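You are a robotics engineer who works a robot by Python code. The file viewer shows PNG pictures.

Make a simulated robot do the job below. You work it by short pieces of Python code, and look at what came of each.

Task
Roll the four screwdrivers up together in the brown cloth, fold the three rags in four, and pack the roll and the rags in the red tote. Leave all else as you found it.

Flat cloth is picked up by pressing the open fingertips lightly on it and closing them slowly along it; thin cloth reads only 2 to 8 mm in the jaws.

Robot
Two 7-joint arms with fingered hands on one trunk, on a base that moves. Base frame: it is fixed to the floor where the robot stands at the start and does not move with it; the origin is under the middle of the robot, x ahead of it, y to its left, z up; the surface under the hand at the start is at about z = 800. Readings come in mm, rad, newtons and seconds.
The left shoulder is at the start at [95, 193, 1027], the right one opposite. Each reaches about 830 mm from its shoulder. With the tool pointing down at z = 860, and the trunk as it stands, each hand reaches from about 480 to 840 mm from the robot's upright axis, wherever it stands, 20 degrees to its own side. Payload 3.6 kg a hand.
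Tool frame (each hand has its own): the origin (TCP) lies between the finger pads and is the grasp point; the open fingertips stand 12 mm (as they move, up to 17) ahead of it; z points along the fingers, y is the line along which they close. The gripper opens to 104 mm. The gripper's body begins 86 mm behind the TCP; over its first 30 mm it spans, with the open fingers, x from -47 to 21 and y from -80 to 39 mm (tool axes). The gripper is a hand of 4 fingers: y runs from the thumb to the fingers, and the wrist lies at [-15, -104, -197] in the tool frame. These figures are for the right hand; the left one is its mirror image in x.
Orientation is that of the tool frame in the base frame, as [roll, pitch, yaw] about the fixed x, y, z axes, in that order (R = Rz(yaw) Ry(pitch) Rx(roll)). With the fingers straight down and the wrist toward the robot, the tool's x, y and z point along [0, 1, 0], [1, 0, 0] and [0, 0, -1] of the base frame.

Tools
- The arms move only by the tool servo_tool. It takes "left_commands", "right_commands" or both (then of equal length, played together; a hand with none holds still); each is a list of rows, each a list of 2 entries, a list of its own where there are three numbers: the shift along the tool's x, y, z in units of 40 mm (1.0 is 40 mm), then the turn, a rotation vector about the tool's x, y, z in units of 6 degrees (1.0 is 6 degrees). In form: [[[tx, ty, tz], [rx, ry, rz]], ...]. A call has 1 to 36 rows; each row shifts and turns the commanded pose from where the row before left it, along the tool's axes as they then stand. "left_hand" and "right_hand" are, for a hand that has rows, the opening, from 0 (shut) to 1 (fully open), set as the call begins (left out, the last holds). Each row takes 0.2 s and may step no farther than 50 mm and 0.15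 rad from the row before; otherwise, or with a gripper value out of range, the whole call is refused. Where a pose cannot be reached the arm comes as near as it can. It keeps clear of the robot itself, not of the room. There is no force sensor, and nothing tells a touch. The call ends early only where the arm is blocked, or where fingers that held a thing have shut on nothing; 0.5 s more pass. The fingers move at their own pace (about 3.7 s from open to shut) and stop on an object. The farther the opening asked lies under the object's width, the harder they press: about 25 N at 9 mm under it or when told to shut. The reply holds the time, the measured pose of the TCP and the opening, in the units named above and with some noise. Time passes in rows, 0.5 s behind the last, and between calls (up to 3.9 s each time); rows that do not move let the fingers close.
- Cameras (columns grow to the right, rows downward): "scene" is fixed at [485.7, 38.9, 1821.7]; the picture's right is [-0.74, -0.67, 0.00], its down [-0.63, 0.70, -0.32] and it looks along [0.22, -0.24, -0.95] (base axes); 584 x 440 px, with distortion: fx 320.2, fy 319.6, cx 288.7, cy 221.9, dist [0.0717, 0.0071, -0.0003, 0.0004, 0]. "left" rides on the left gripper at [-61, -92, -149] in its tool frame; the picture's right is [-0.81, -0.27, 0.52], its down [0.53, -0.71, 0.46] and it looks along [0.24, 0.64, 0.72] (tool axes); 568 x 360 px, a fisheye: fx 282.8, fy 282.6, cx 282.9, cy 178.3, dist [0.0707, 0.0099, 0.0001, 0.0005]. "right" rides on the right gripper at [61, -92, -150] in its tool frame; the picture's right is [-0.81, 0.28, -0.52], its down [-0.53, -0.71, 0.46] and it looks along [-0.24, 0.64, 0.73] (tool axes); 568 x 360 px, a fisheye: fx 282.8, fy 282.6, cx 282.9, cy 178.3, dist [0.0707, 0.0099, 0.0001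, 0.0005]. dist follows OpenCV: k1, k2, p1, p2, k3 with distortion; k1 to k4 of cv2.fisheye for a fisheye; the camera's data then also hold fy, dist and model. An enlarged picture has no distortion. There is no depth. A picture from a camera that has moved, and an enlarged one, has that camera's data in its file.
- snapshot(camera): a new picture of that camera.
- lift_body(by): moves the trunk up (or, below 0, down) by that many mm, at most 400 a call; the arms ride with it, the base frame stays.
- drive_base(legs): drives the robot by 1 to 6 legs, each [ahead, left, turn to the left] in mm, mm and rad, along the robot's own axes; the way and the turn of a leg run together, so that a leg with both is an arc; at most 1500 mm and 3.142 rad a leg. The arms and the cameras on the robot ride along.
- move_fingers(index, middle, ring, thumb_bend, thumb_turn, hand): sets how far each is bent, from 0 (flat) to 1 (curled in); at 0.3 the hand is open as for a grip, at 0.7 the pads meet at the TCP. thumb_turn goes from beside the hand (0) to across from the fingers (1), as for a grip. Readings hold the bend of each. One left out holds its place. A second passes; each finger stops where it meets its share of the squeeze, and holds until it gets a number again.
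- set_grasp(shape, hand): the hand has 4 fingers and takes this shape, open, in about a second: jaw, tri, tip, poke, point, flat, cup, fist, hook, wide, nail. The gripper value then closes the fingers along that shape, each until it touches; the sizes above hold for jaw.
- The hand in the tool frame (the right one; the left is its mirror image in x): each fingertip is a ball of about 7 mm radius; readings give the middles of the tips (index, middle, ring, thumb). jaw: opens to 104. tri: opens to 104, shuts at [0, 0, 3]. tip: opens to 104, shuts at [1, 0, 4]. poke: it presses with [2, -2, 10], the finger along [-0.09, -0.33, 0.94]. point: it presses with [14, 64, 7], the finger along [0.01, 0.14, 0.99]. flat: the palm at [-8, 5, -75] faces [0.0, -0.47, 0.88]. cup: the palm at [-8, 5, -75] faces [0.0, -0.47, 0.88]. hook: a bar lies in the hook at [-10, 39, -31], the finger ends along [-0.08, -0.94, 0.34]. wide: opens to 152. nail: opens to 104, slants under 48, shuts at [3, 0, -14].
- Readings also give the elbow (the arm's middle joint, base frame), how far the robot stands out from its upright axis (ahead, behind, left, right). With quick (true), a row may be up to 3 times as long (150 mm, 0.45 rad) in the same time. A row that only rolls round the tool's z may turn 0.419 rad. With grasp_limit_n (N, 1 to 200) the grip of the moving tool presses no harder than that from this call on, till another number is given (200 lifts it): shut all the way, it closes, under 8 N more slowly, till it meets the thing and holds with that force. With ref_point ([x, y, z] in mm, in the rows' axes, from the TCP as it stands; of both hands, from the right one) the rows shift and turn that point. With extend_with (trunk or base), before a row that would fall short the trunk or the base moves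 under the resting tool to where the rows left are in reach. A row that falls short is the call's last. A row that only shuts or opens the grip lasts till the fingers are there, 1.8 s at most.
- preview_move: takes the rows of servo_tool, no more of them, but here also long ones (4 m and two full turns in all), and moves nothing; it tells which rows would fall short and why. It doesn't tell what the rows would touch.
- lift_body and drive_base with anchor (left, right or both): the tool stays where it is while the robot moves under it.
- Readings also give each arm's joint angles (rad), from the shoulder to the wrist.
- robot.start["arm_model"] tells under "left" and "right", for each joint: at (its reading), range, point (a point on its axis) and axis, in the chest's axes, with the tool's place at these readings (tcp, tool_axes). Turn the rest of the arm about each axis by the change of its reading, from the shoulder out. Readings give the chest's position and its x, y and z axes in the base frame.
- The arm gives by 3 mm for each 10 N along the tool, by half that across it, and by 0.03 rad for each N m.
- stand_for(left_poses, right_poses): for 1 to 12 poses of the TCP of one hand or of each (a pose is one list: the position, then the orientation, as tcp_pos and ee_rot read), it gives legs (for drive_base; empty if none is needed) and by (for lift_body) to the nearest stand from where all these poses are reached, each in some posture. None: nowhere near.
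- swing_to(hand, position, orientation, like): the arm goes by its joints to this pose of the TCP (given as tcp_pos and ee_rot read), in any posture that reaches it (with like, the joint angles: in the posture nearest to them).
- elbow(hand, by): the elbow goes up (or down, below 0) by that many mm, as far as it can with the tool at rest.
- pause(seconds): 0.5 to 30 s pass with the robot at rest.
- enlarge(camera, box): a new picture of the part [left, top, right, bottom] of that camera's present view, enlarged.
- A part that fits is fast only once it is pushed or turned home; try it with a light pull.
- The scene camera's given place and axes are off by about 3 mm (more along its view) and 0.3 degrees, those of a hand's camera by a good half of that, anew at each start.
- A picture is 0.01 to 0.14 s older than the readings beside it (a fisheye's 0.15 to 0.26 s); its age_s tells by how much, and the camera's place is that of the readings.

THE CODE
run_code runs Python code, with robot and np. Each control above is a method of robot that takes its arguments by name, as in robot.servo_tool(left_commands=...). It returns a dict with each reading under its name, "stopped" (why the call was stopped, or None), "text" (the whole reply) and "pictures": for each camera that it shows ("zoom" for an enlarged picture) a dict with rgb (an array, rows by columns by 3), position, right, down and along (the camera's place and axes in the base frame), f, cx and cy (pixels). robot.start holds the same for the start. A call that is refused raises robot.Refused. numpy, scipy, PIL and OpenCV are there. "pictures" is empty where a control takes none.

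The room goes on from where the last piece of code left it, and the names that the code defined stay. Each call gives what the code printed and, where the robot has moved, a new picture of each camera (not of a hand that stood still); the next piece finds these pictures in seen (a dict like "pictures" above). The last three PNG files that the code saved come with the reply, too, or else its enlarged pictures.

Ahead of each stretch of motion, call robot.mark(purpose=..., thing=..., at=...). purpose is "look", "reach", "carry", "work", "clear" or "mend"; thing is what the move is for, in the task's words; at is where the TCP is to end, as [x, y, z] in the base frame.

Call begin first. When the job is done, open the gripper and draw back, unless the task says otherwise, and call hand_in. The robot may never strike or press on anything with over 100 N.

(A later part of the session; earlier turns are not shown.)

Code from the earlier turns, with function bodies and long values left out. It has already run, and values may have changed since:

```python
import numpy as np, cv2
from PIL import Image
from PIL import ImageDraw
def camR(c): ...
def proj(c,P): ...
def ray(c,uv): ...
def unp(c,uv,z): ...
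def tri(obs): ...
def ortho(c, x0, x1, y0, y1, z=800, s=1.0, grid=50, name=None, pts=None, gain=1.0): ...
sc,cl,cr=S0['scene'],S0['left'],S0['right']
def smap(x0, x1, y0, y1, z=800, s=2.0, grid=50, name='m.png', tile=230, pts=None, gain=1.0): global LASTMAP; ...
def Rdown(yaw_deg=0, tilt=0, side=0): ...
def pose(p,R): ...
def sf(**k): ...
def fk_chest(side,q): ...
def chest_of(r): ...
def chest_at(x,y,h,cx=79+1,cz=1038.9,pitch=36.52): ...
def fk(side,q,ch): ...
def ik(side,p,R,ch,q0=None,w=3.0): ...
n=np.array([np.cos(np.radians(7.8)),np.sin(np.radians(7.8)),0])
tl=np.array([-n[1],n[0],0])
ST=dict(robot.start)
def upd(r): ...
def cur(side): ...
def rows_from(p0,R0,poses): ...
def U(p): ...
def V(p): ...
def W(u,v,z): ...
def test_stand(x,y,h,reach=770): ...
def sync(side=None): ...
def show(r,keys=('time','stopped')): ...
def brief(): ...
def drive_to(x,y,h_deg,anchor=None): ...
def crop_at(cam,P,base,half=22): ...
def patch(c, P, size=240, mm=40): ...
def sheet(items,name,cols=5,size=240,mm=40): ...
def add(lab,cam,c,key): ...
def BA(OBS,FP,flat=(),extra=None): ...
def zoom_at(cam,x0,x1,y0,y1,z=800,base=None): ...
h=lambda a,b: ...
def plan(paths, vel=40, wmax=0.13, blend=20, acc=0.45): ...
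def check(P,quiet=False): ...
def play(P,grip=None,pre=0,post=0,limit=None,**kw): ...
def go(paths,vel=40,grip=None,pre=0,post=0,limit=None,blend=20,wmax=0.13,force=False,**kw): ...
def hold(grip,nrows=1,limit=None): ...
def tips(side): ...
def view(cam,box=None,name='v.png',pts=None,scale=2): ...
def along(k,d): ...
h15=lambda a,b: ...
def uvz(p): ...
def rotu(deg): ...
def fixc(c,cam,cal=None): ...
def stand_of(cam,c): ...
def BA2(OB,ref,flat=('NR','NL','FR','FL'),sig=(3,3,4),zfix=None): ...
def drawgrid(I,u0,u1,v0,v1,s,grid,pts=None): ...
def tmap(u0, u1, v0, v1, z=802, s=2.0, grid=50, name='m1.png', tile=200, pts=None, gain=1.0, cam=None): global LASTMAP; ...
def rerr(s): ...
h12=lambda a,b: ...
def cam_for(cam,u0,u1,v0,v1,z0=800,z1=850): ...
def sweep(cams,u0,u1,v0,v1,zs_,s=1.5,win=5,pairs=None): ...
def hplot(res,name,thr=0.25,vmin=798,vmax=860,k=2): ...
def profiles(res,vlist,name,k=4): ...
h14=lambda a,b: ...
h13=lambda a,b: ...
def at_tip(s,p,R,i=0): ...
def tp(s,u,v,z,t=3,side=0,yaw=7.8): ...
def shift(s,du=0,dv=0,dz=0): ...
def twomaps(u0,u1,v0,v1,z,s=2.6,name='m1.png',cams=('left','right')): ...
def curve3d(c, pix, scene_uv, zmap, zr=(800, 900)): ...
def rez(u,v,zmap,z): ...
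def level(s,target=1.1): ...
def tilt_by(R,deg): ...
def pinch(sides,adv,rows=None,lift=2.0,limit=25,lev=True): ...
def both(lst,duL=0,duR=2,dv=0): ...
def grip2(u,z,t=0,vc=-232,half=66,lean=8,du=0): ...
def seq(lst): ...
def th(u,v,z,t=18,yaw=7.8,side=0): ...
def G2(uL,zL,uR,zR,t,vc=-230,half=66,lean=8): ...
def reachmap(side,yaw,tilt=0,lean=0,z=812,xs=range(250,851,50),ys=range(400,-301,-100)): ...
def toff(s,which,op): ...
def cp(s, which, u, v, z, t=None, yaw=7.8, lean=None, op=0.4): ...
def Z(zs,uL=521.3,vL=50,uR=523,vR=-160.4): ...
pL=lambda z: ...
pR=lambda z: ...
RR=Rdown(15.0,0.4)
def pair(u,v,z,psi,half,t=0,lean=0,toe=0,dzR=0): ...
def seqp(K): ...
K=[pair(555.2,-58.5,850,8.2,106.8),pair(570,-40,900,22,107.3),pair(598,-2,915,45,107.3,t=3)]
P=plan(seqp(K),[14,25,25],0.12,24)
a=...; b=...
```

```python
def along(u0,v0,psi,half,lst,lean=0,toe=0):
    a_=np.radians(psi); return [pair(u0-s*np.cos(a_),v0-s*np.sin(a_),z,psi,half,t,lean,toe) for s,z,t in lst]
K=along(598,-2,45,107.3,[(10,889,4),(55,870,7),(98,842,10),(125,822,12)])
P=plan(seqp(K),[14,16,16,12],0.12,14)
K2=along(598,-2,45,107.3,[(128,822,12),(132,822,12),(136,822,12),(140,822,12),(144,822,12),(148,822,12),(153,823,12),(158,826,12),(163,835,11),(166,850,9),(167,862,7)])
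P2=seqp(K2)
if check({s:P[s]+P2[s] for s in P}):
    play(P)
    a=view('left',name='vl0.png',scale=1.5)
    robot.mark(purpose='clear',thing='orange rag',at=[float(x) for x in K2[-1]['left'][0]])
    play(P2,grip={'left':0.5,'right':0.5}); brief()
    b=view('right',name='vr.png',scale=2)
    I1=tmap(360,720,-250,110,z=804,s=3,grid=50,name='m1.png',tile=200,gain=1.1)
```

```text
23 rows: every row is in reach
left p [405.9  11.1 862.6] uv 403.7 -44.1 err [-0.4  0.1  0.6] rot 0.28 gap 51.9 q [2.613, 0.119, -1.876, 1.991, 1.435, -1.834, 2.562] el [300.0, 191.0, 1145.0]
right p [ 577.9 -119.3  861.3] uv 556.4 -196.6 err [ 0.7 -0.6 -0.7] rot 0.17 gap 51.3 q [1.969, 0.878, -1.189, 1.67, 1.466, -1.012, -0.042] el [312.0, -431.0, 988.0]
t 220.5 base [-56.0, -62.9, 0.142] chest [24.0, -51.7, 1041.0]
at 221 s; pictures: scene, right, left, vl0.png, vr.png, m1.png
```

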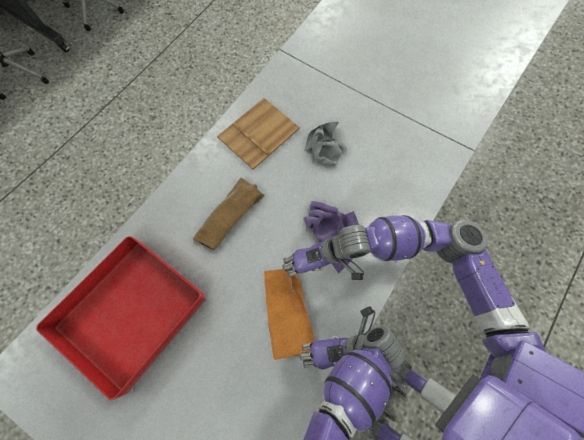

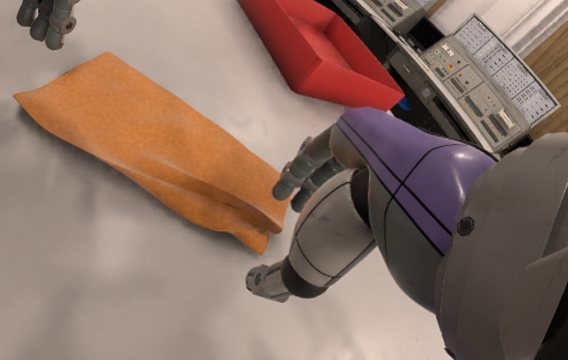

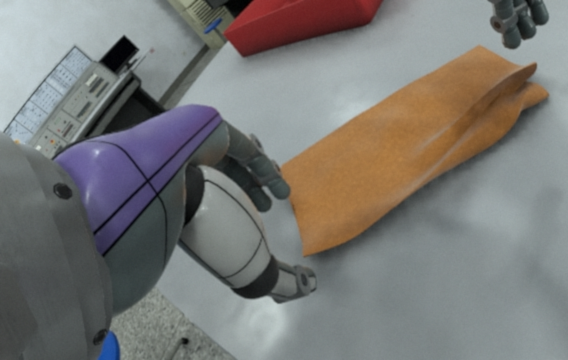

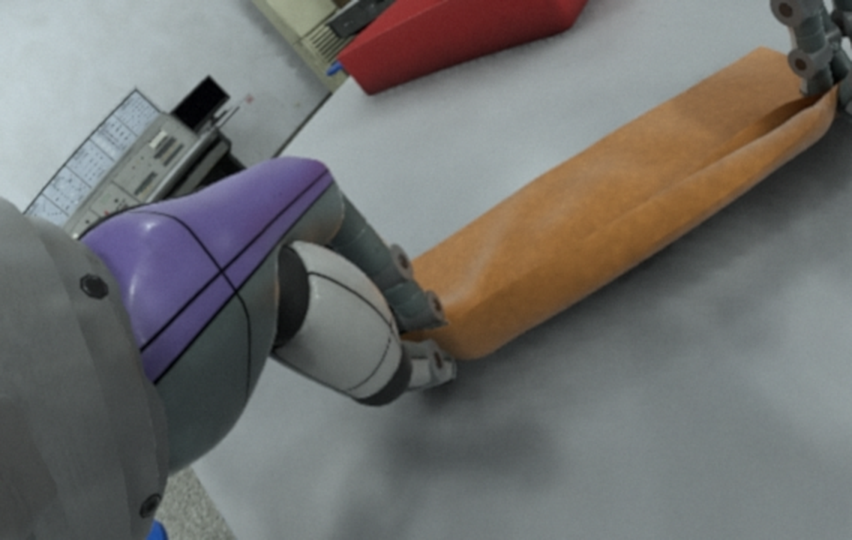

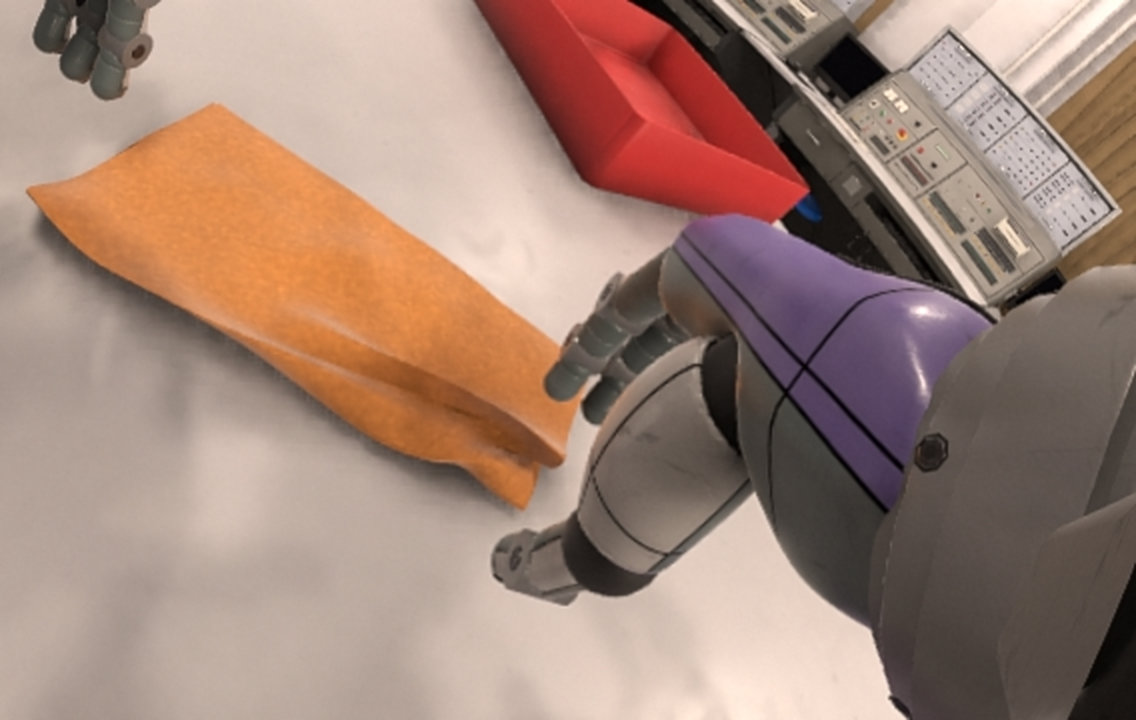

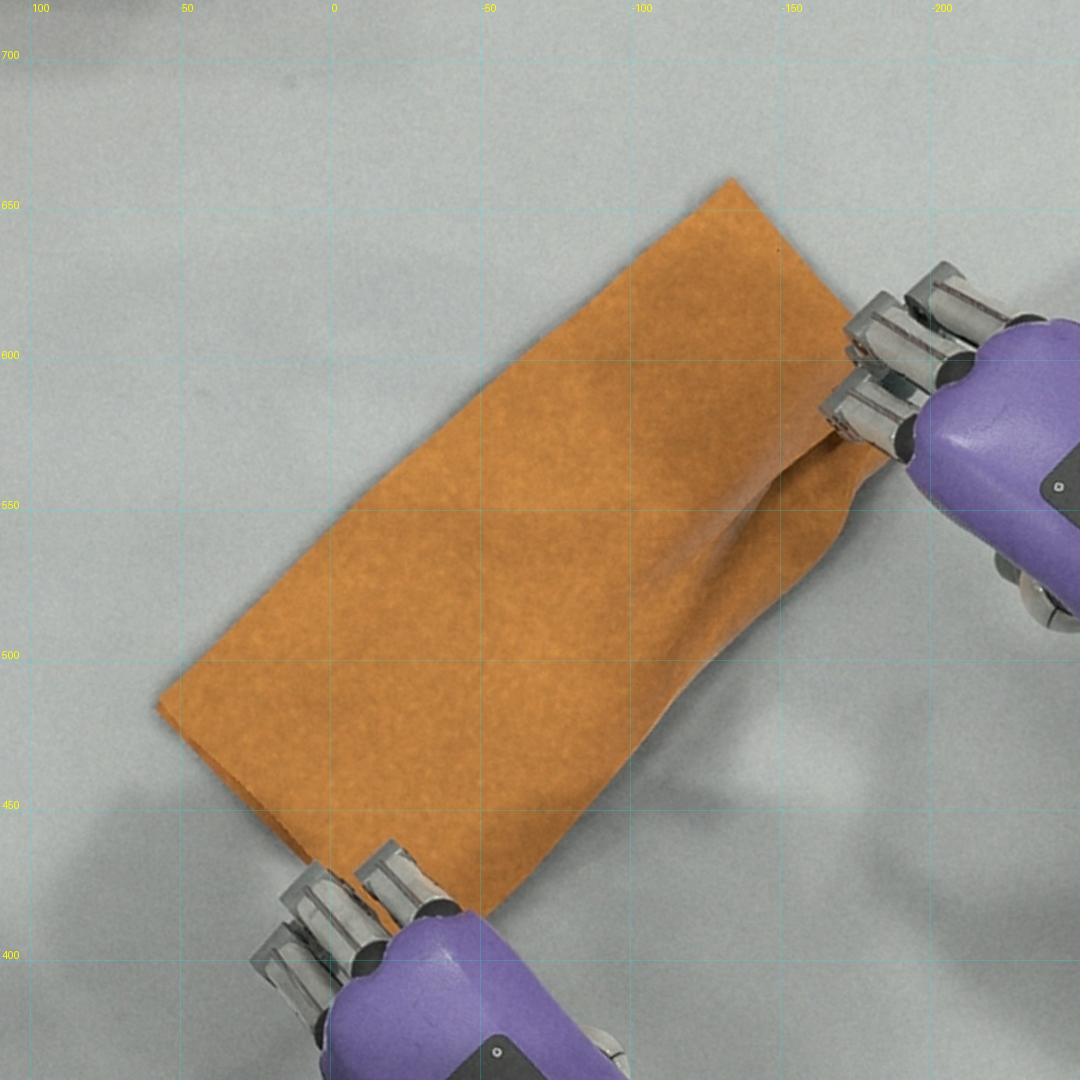

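```python
a=view('left',name=None)
for nm,pl,pr in [('Q1',(608,512),(27,188)),('P2',(960,90),None),('Q2',(1098,190),(525,508)),('P1',None,(217,104))]:
    if pl and pr:
        X,res=tri([(a,h(*pl)),(b,h(*pr))]); print(nm,uvz(X),res)
    elif pl: print(nm,uvz(unp(a,h(*pl),803)))
    else: print(nm,uvz(unp(b,h(*pr),803)))
def rmap(u0,v0,psi,hx=160,hy=110,z=804,s=3.2,name='r.png',cam=None,gain=1.0,grid=20):
    # top view in turned axes: up = heading psi (table axes), left = psi+90; centre (u0,v0)
    a_=np.radians(psi); ey=np.cos(a_)*n+np.sin(a_)*tl; ex=-np.sin(a_)*n+np.cos(a_)*tl
    ys=np.arange(hy,-hy,-1/s); xs=np.arange(hx,-hx,-1/s); Xx,Yy=np.meshgrid(xs,ys)
    Pw=W(u0,v0,z)+Xx[...,None]*ex+Yy[...,None]*ey; out=np.zeros(Xx.shape+(3,),np.uint8)
    if cam is not None:
        uv=proj(cam,Pw).astype(np.float32); out=cv2.remap(cam['rgb'],uv[...,0],uv[...,1],cv2.INTER_CUBIC)
    else:
        base=fixc(sc,'scene')
        for I_ in np.array_split(np.arange(len(ys)),int(np.ceil(2*hy/200))):
            for J_ in np.array_split(np.arange(len(xs)),int(np.ceil(2*hx/200))):
                sl=np.ix_(I_,J_); q=proj(base,Pw[sl][::8,::8]).reshape(-1,2)
                bb=[int(max(0,q[:,0].min()-5)),int(max(0,q[:,1].min()-5)),int(min(584,q[:,0].max()+6)),int(min(440,q[:,1].max()+6))]
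                c=fixc(robot.enlarge(camera='scene',box=bb)['pictures']['zoom'],'scene')
                uv=proj(c,Pw[sl]).astype(np.float32); out[sl]=cv2.remap(c['rgb'],uv[...,0],uv[...,1],cv2.INTER_CUBIC)
    out=np.clip(out.astype(float)*gain,0,255).astype(np.uint8); I=Image.fromarray(out); D=ImageDraw.Draw(I,'RGBA')
    for x in range(-(hx//grid)*grid,hx+1,grid):
        D.line([((hx-x)*s,0),((hx-x)*s,I.height)],fill=(0,255,255,150 if x==0 else 60)); D.text(((hx-x)*s+2,2),str(x),fill=(255,255,0))
    for y in range(-(hy//grid)*grid,hy+1,grid):
        D.line([(0,(hy-y)*s),(I.width,(hy-y)*s)],fill=(0,255,255,150 if y==0 else 60)); D.text((2,(hy-y)*s+2),str(y),fill=(255,255,0))
    if name: I.save(name)
    return I
rmap(531,-78,43,name='r1.png',gain=1.1); rmap(531,-78,43,name='r2.png',cam=a,gain=1.3); rmap(531,-78,43,name='r3.png',cam=b)
```

```text
Q1 [400.  -29.6 816.4] [0.3, 0.3]
P2 [ 666.5 -134.3  803. ]
Q2 [ 578.7 -196.9  808. ] [0.1, 0.1]
P1 [488.9  57.9 803. ]
at 221 s; pictures: r1.png, r2.png, r3.png
```

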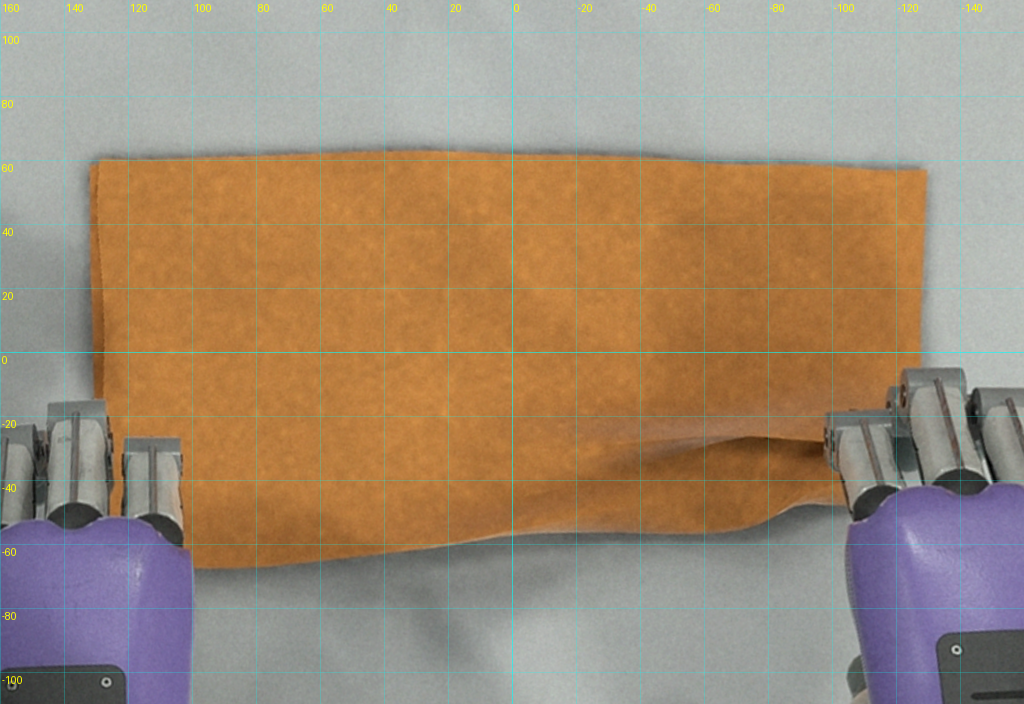

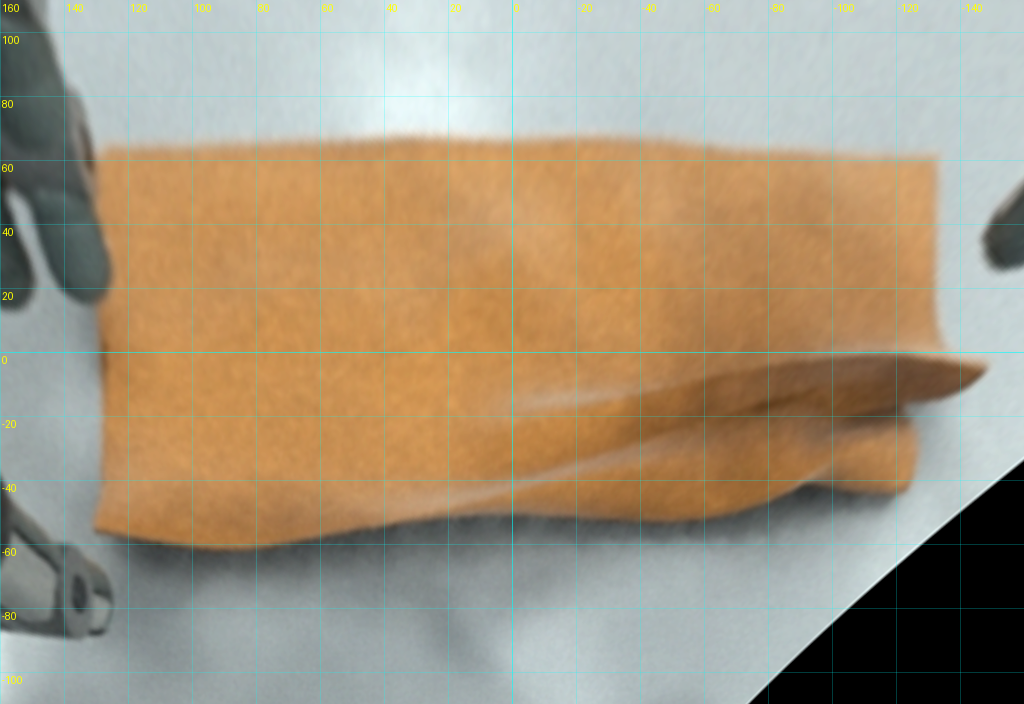

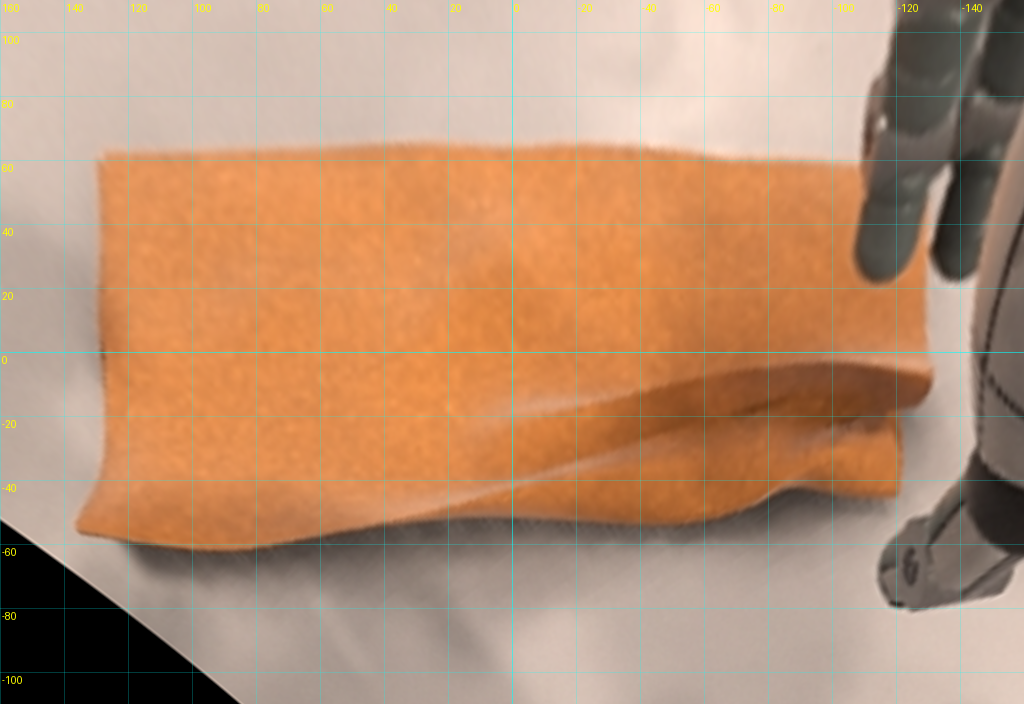

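```python
def camd(P):
    return [round(float(np.linalg.norm(a_[0]+a_[1]@np.array([-61,-92,-149])-b_[0]-b_[1]@np.array([61,-92,-150])))) for a_,b_ in zip(P['left'],P['right'])]
C2=(530.8,-74.8); PS=-48.4
robot.mark(purpose='reach',thing='orange rag',at=[float(x) for x in pair(*C2,812.2,PS,44)['left'][0]])
K=[pair(495,-105,868,20,98,5,2,1),pair(512,-90,866,-10,78,4,6,3),pair(528,-77,856,-42,50,2,10,6),pair(*C2,835,PS,44,1.7,10,6),pair(*C2,821,PS,44,1.7,10,6),pair(*C2,812.3,PS,44,1.7,10,6)]
P=plan(seqp(K),[40,40,35,20,12,7],0.14,12)
print(camd(P)); ok=check(P)
```

```text
[90, 86, 85, 87, 82, 77, 75, 76, 72, 65, 59, 54, 52, 43, 41, 40, 40]
17 rows: every row is in reach
at 221 s; pictures: scene
```

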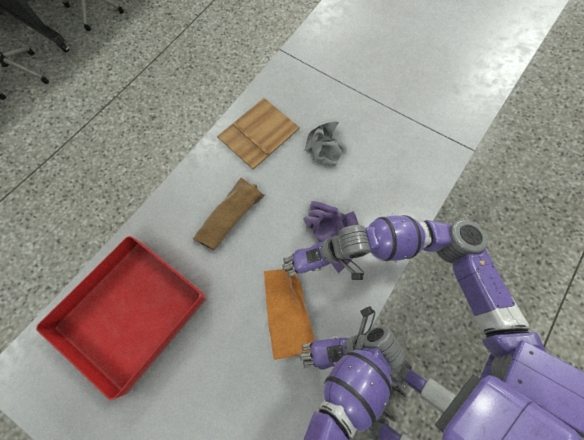

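```python
play(P,grip={'left':0.6,'right':0.6}); brief()
for s in('left','right'): print(s,[uvz(t) for t in tips(s)],level(s,0.4),rerr(s))
a=view('left',name='vl.png',scale=2); b=view('right',name='vr.png',scale=2)
rmap(531,-78,43,name='r1.png',gain=1.1)
```

```text
left p [564.5  31.4 814.9] uv 563.5 -45.5 err [-0.2  0.1  2.6] rot 0.29 gap 61.5 q [2.232, 0.489, -1.709, 1.302, 1.946, -0.817, -0.225] el [283.0, 301.0, 1034.0]
right p [507.8 -35.2 814.1] uv 498.3 -103.8 err [0.4 0.3 1.8] rot 0.35 gap 60.6 q [2.105, 0.433, -1.548, 1.904, 0.827, -1.845, 2.176] el [372.0, -303.0, 1001.0]
t 224.3 base [-56.0, -62.9, 0.142] chest [23.1, -51.8, 1042.1]
left [array([580.3, -80.9, 813.1]), array([593.9, -70.5, 810.8]), array([607.7, -60.6, 811.1]), array([540.1, -14.8, 811. ])] -0.15444696923747062 ([-0.21, -0.2, -0.05], [-0.2, 0.1, 2.6])
right [array([ 530.8, -124.6,  812.9]), array([ 519.6, -137.2,  809.4]), array([ 508.9, -149.6,  809.9]), array([470.1, -76.6, 809.6])] -0.17858924325925965 ([0.07, 0.31, 0.13], [0.4, 0.3, 1.8])
at 224 s; pictures: scene, right, left, vl.png, vr.png, r1.png
```

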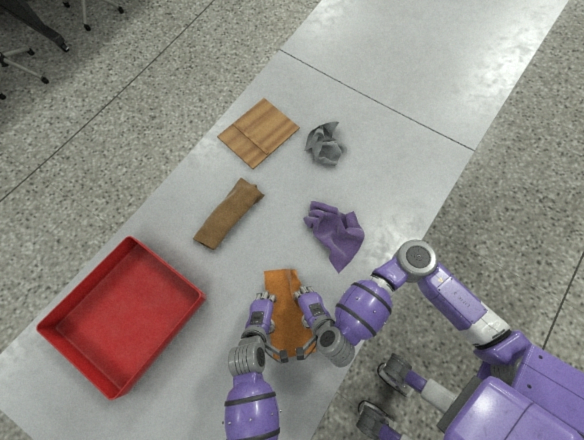

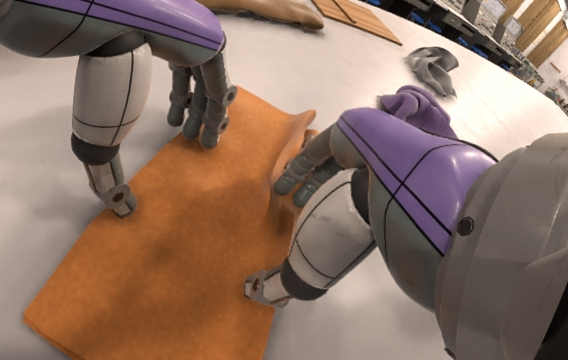

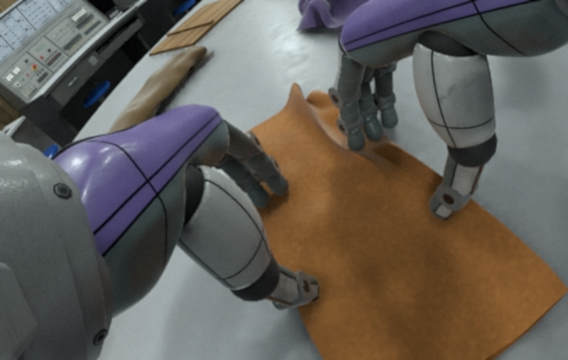

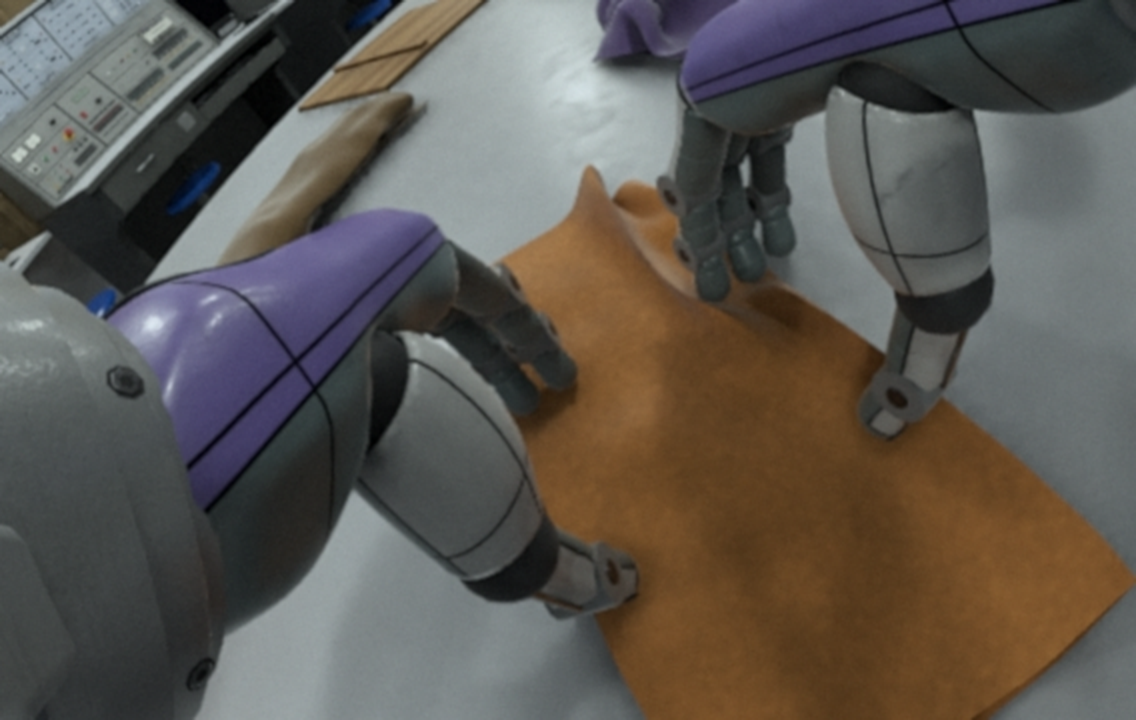

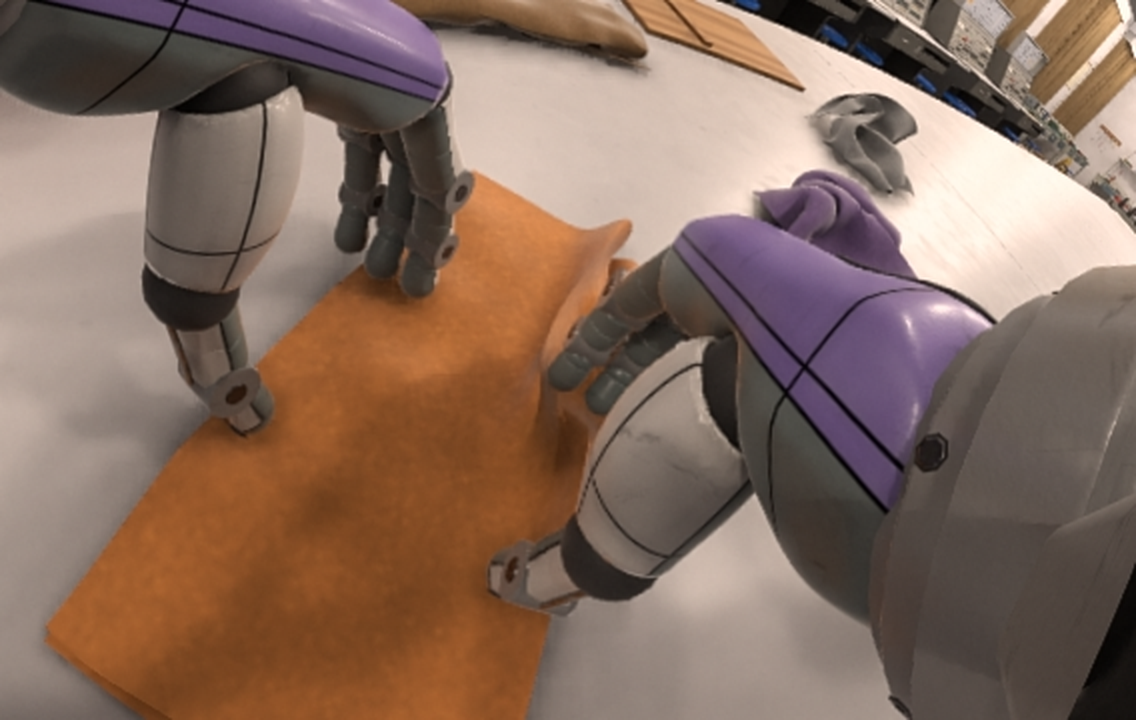

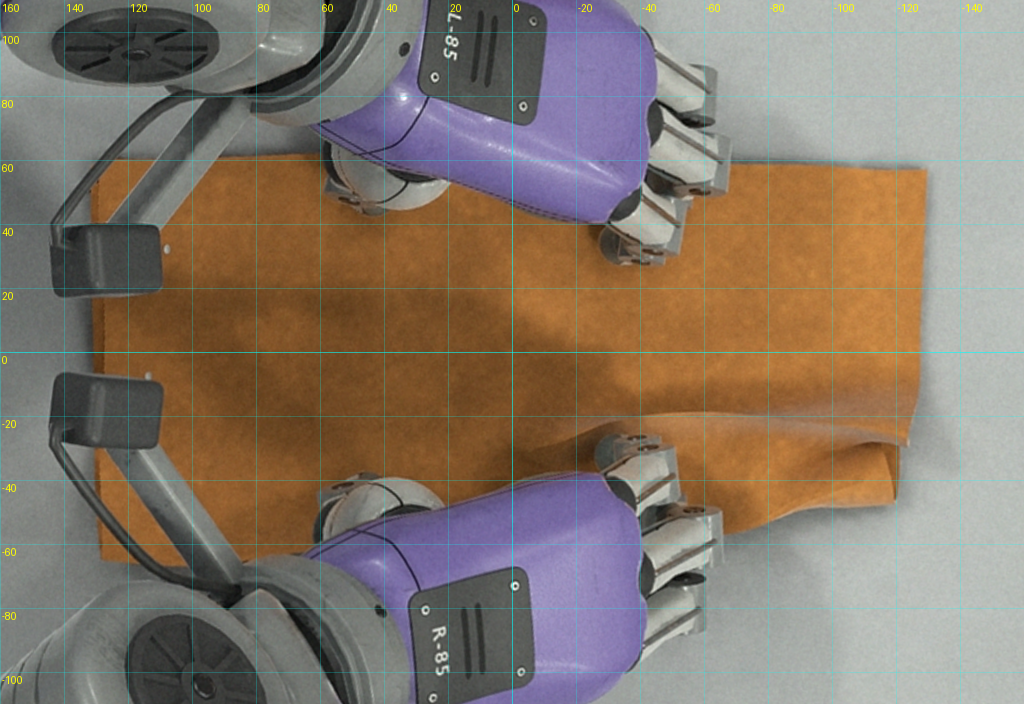

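```python
robot.mark(purpose='work',thing='orange rag',at=[float(x) for x in pair(*C2,900,0,44)['left'][0]])
def pinch2(C,ps,half,z,lean,toe,gap,dzR=0,dh=2.25,limit=18,tmax=6):
    k=int(np.ceil(gap/5.6))+2
    K=[pair(*C,z+2*max(0,(i-(k-4))/3),ps,half,min(tmax,np.degrees(dh/(max(0,gap-5.6*i)+14))),lean,toe,dzR) for i in range(k)]
    r=play(seqp(K),grip={'left':0,'right':0},limit=limit)
    for s in('left','right'): print(s,'bend',ST[s+'_bend'],ST[s+'_fingertips'],rerr(s))
pinch2(C2,PS,44,812.2,10,6,61,dzR=-0.7); brief()
a=view('left',[200,60,520,340],name='vl.png',scale=1.8); b=view('right',[40,60,360,340],name='vr.png',scale=1.8)
rmap(531,-78,43,name='r1.png',gain=1.1)
```

```text
left bend [0.68, 0.71, 0.72, 0.7, 1.0] [[-1.9, 5.2, 5.4], [10.8, 4.4, 4.6], [28.1, -1.2, -0.7], [0.0, -11.0, 3.6]] ([-0.12, -0.2, 0.04], [-1.0, -0.5, 1.8])
right bend [0.68, 0.71, 0.72, 0.67, 1.0] [[6.7, 3.5, 5.2], [-10.8, 5.3, 2.9], [-27.8, -0.2, -0.6], [0.7, -11.4, 3.0]] ([-0.06, 0.28, 0.28], [1.0, 0.7, 1.1])
left p [563.7  30.8 816. ] uv 562.7 -46.0 err [-1.  -0.5  1.8] rot 0.24 gap 0.0 q [2.208, 0.536, -1.684, 1.363, 1.936, -0.749, -0.241] el [275.0, 314.0, 1026.0]
right p [508.4 -34.8 814.6] uv 499.0 -103.5 err [1.  0.7 1.1] rot 0.4 gap 0.0 q [2.166, 0.403, -1.639, 1.92, 0.815, -1.854, 2.241] el [375.0, -294.0, 1015.0]
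t 229.8 base [-55.9, -62.9, 0.142] chest [23.5, -51.7, 1040.9]
at 230 s; pictures: scene, right, left, vl.png, vr.png, r1.png
```

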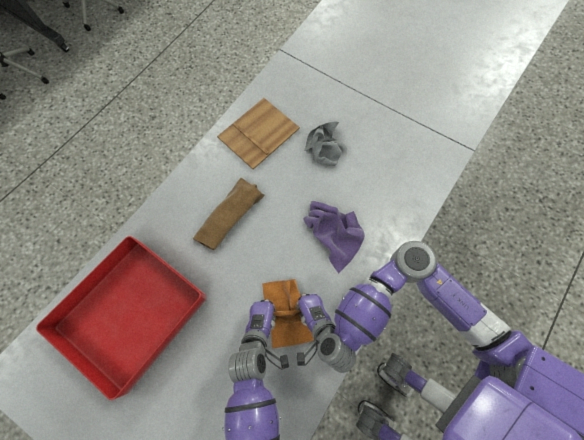

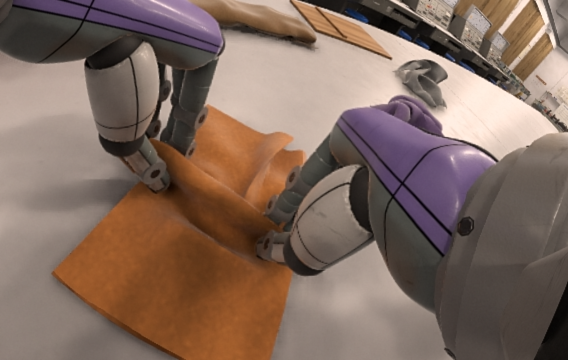

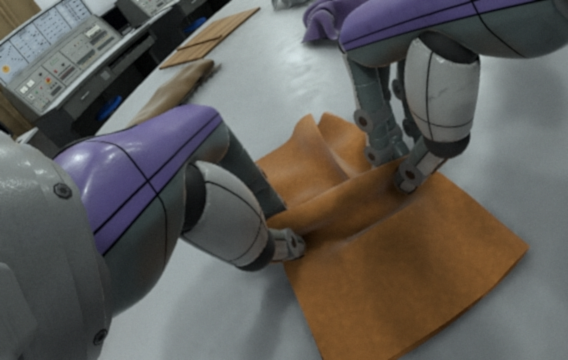

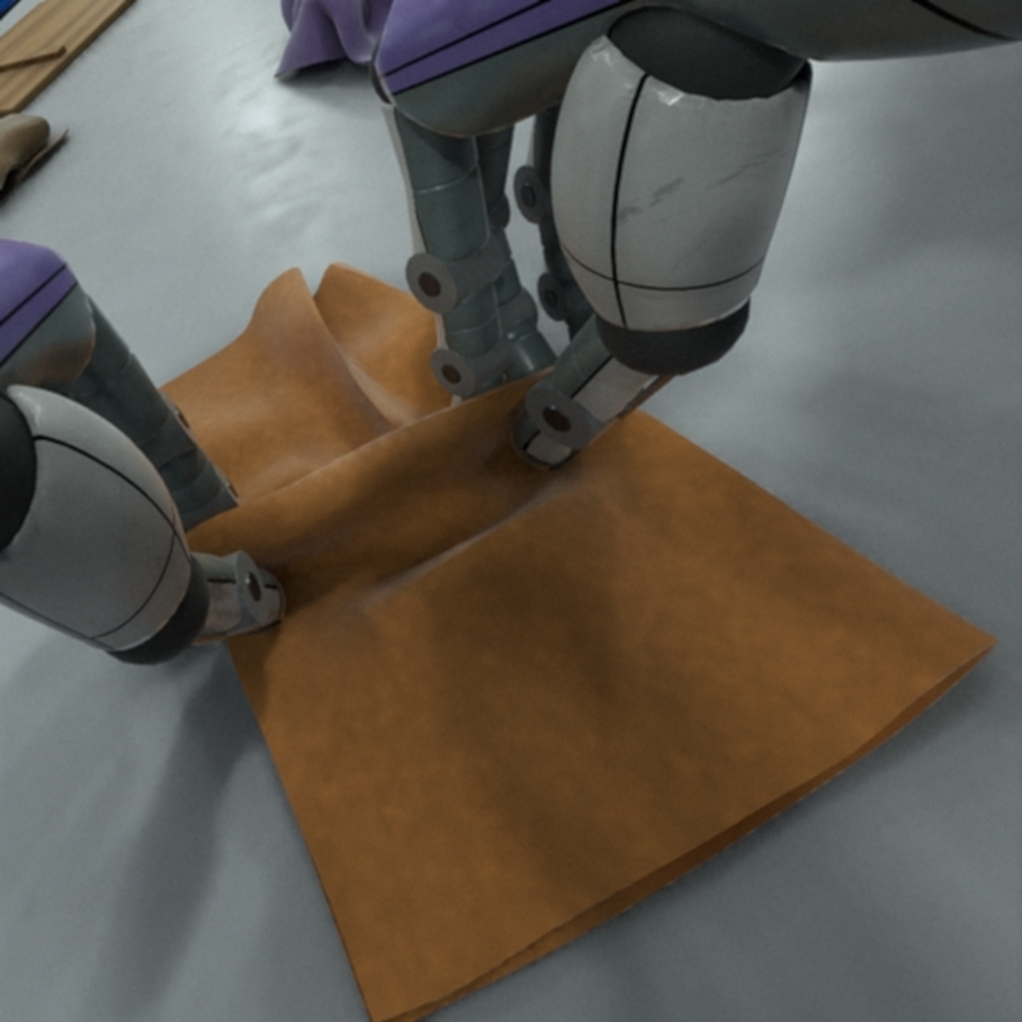

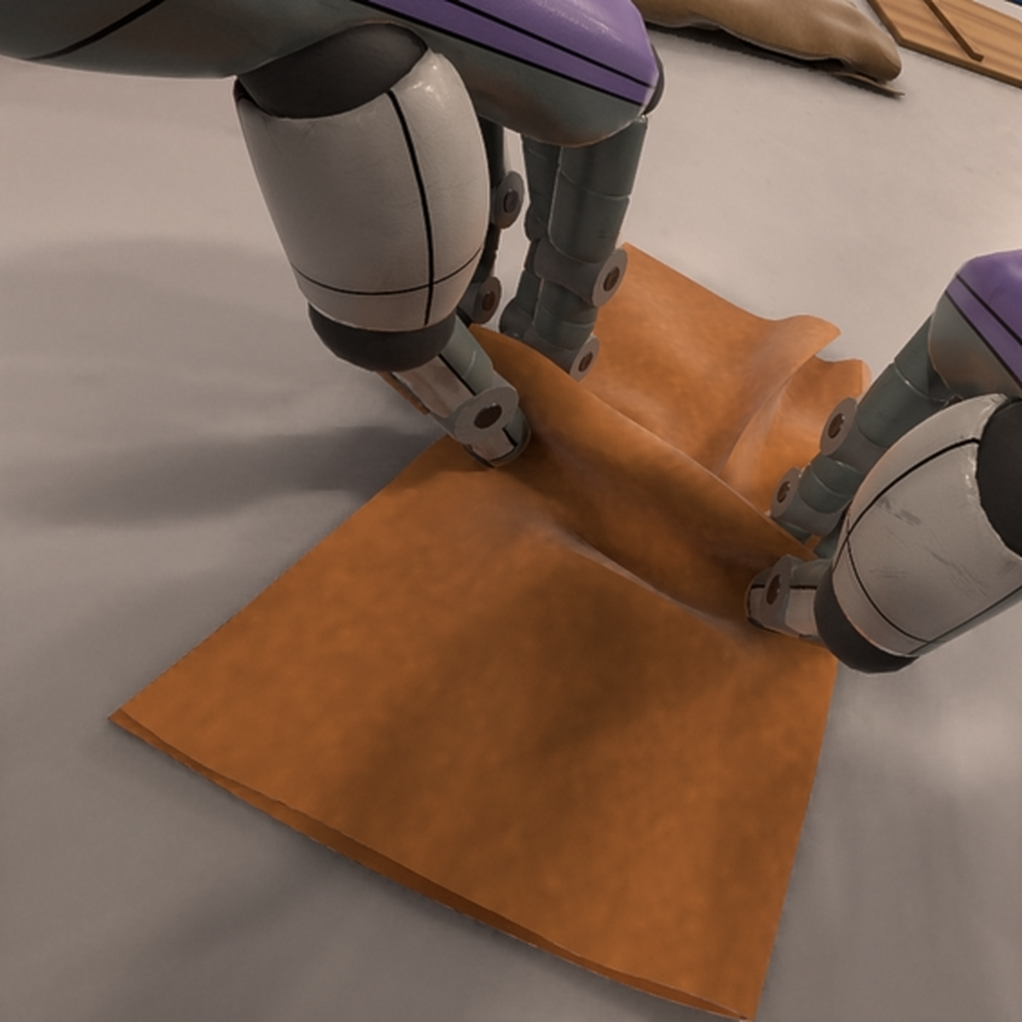

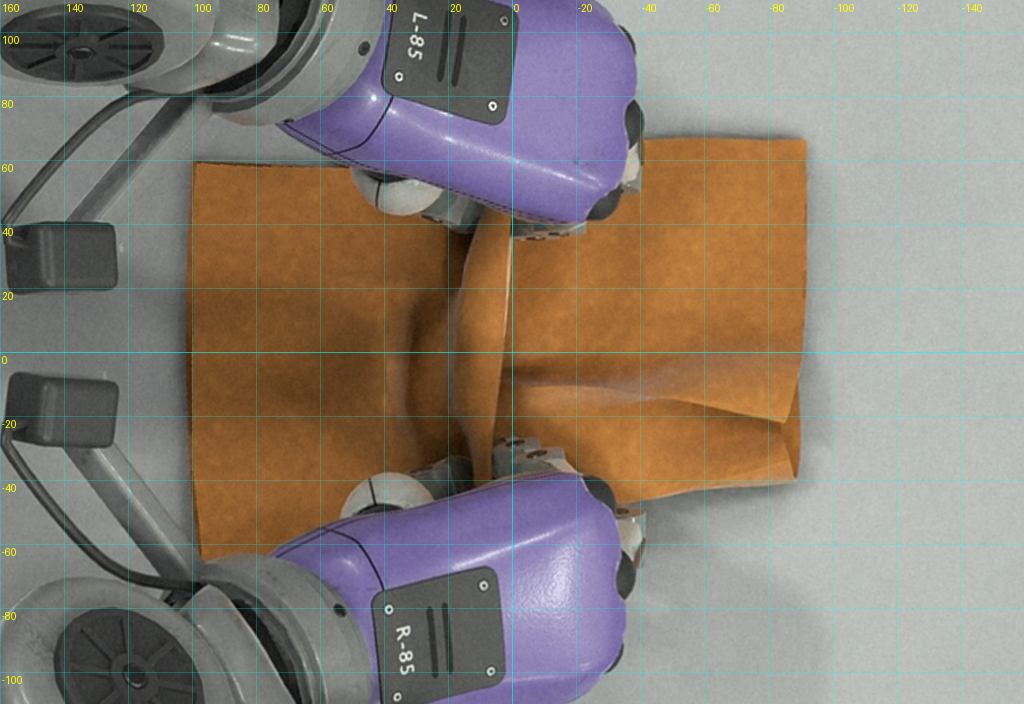

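```python
I1=tmap(700,1120,-30,410,z=804,s=2.4,grid=50,name='m1.png',tile=220,gain=1.3)
I2=tmap(700,1120,-30,410,z=887,s=2.4,grid=50,name='m2.png',tile=220,gain=1.3)
```

```text
at 230 s; pictures: m1.png, m2.png
```

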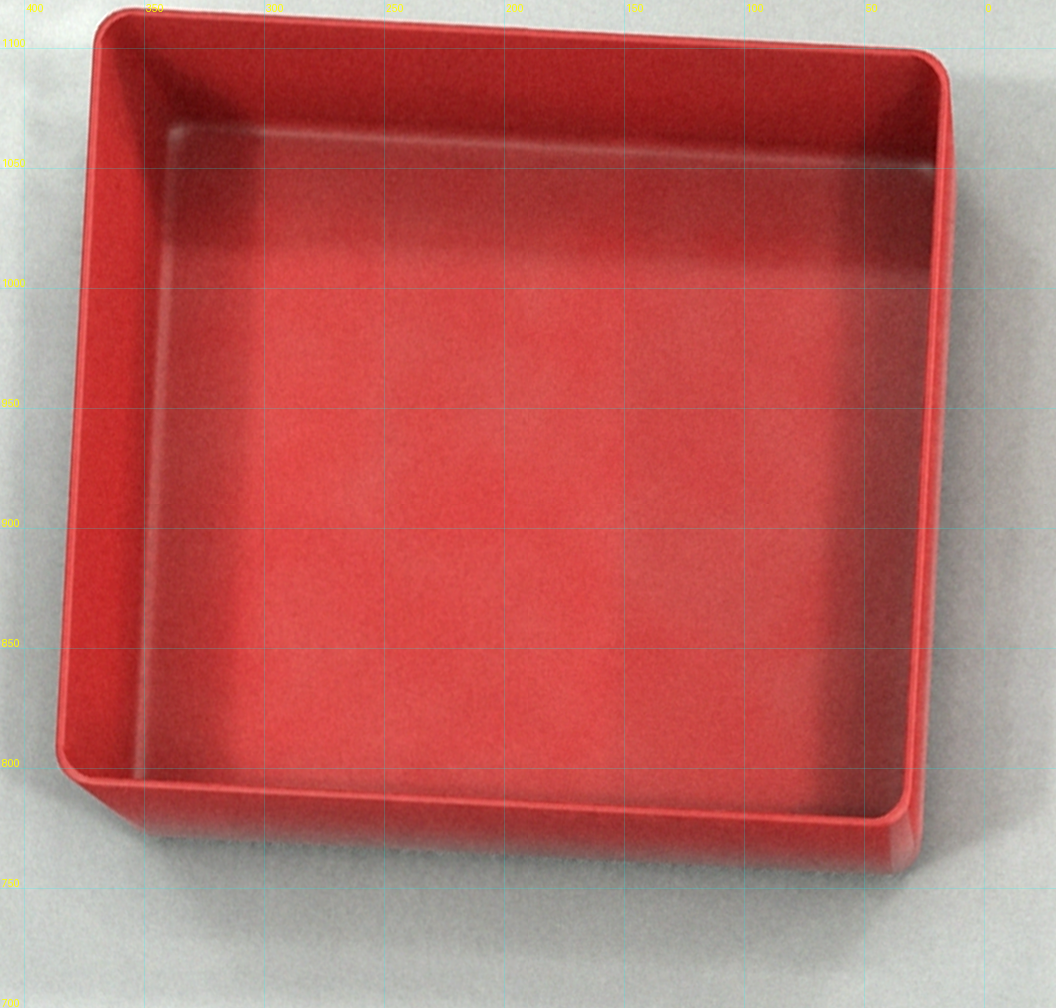

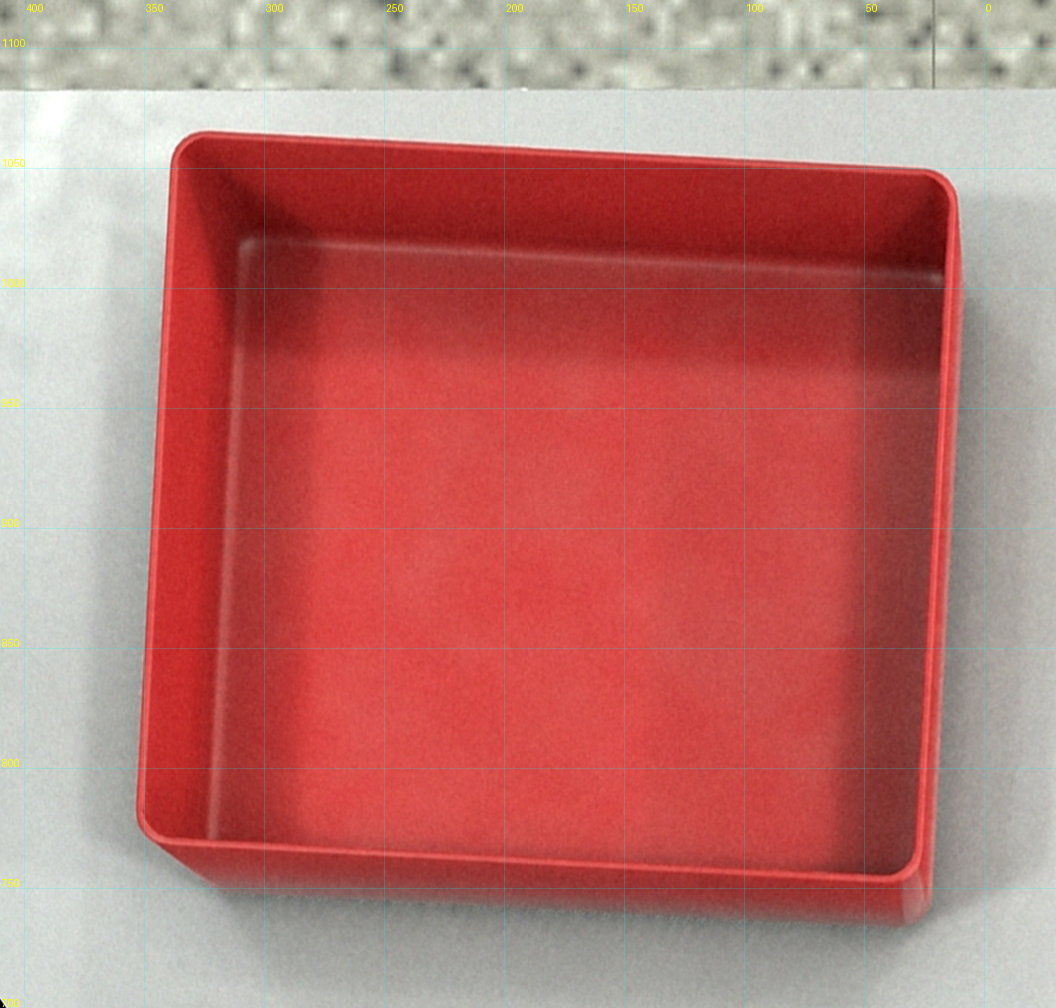

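```python
TC=np.array([914,184.5]); TPS=-2.9
def tuv(a_,b_):
    r=np.radians(TPS); return TC+a_*np.array([np.cos(r),np.sin(r)])+b_*np.array([-np.sin(r),np.cos(r)])
def pairx(u,v,z,psi,half,t=0,lL=10,lR=10,toe=6):
    return {'left':pair(u,v,z,psi,half,t,lL,toe)['left'],'right':pair(u,v,z,psi,half,t,lR,toe)['right']}
K=[pair(*C2,860,PS,44,5,10,6),pairx(550,-35,950,-28,44,3,8,12),pairx(582,46,1000,TPS,44,0,4,16)]
P=plan(seqp(K),[14,28,32],0.12,30); print(camd(P))
if check(P):
    play(P); brief()
    for s in('left','right'): print(s,ST[s+'_bend'])
    a=view('left',name='vl.png',scale=2); b=view('right',name='vr.png',scale=2)
```

```text
[43, 42, 42, 42, 41, 40, 41, 40, 39, 39, 40, 41]
12 rows: every row is in reach
left p [ 566.5  169.2 1000.8] uv 584.2 90.8 err [-0.1  0.8  0.8] rot 0.43 gap 0.0 q [2.67, 0.691, -1.742, 1.48, 1.573, -1.173, 0.7] el [220.0, 349.0, 1141.0]
right p [ 574.3   81.4 1000.5] uv 580.0 2.7 err [0.2 0.7 0.5] rot 0.09 gap 0.0 q [2.435, 0.288, -1.405, 1.358, 1.293, -1.302, 1.155] el [370.0, -259.0, 1104.0]
t 232.9 base [-56.0, -62.9, 0.142] chest [24.0, -51.8, 1041.5]
left [0.68, 0.7, 0.72, 0.7, 1.0]
right [0.68, 0.71, 0.72, 0.67, 1.0]
at 233 s; pictures: scene, right, left, vl.png, vr.png
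```

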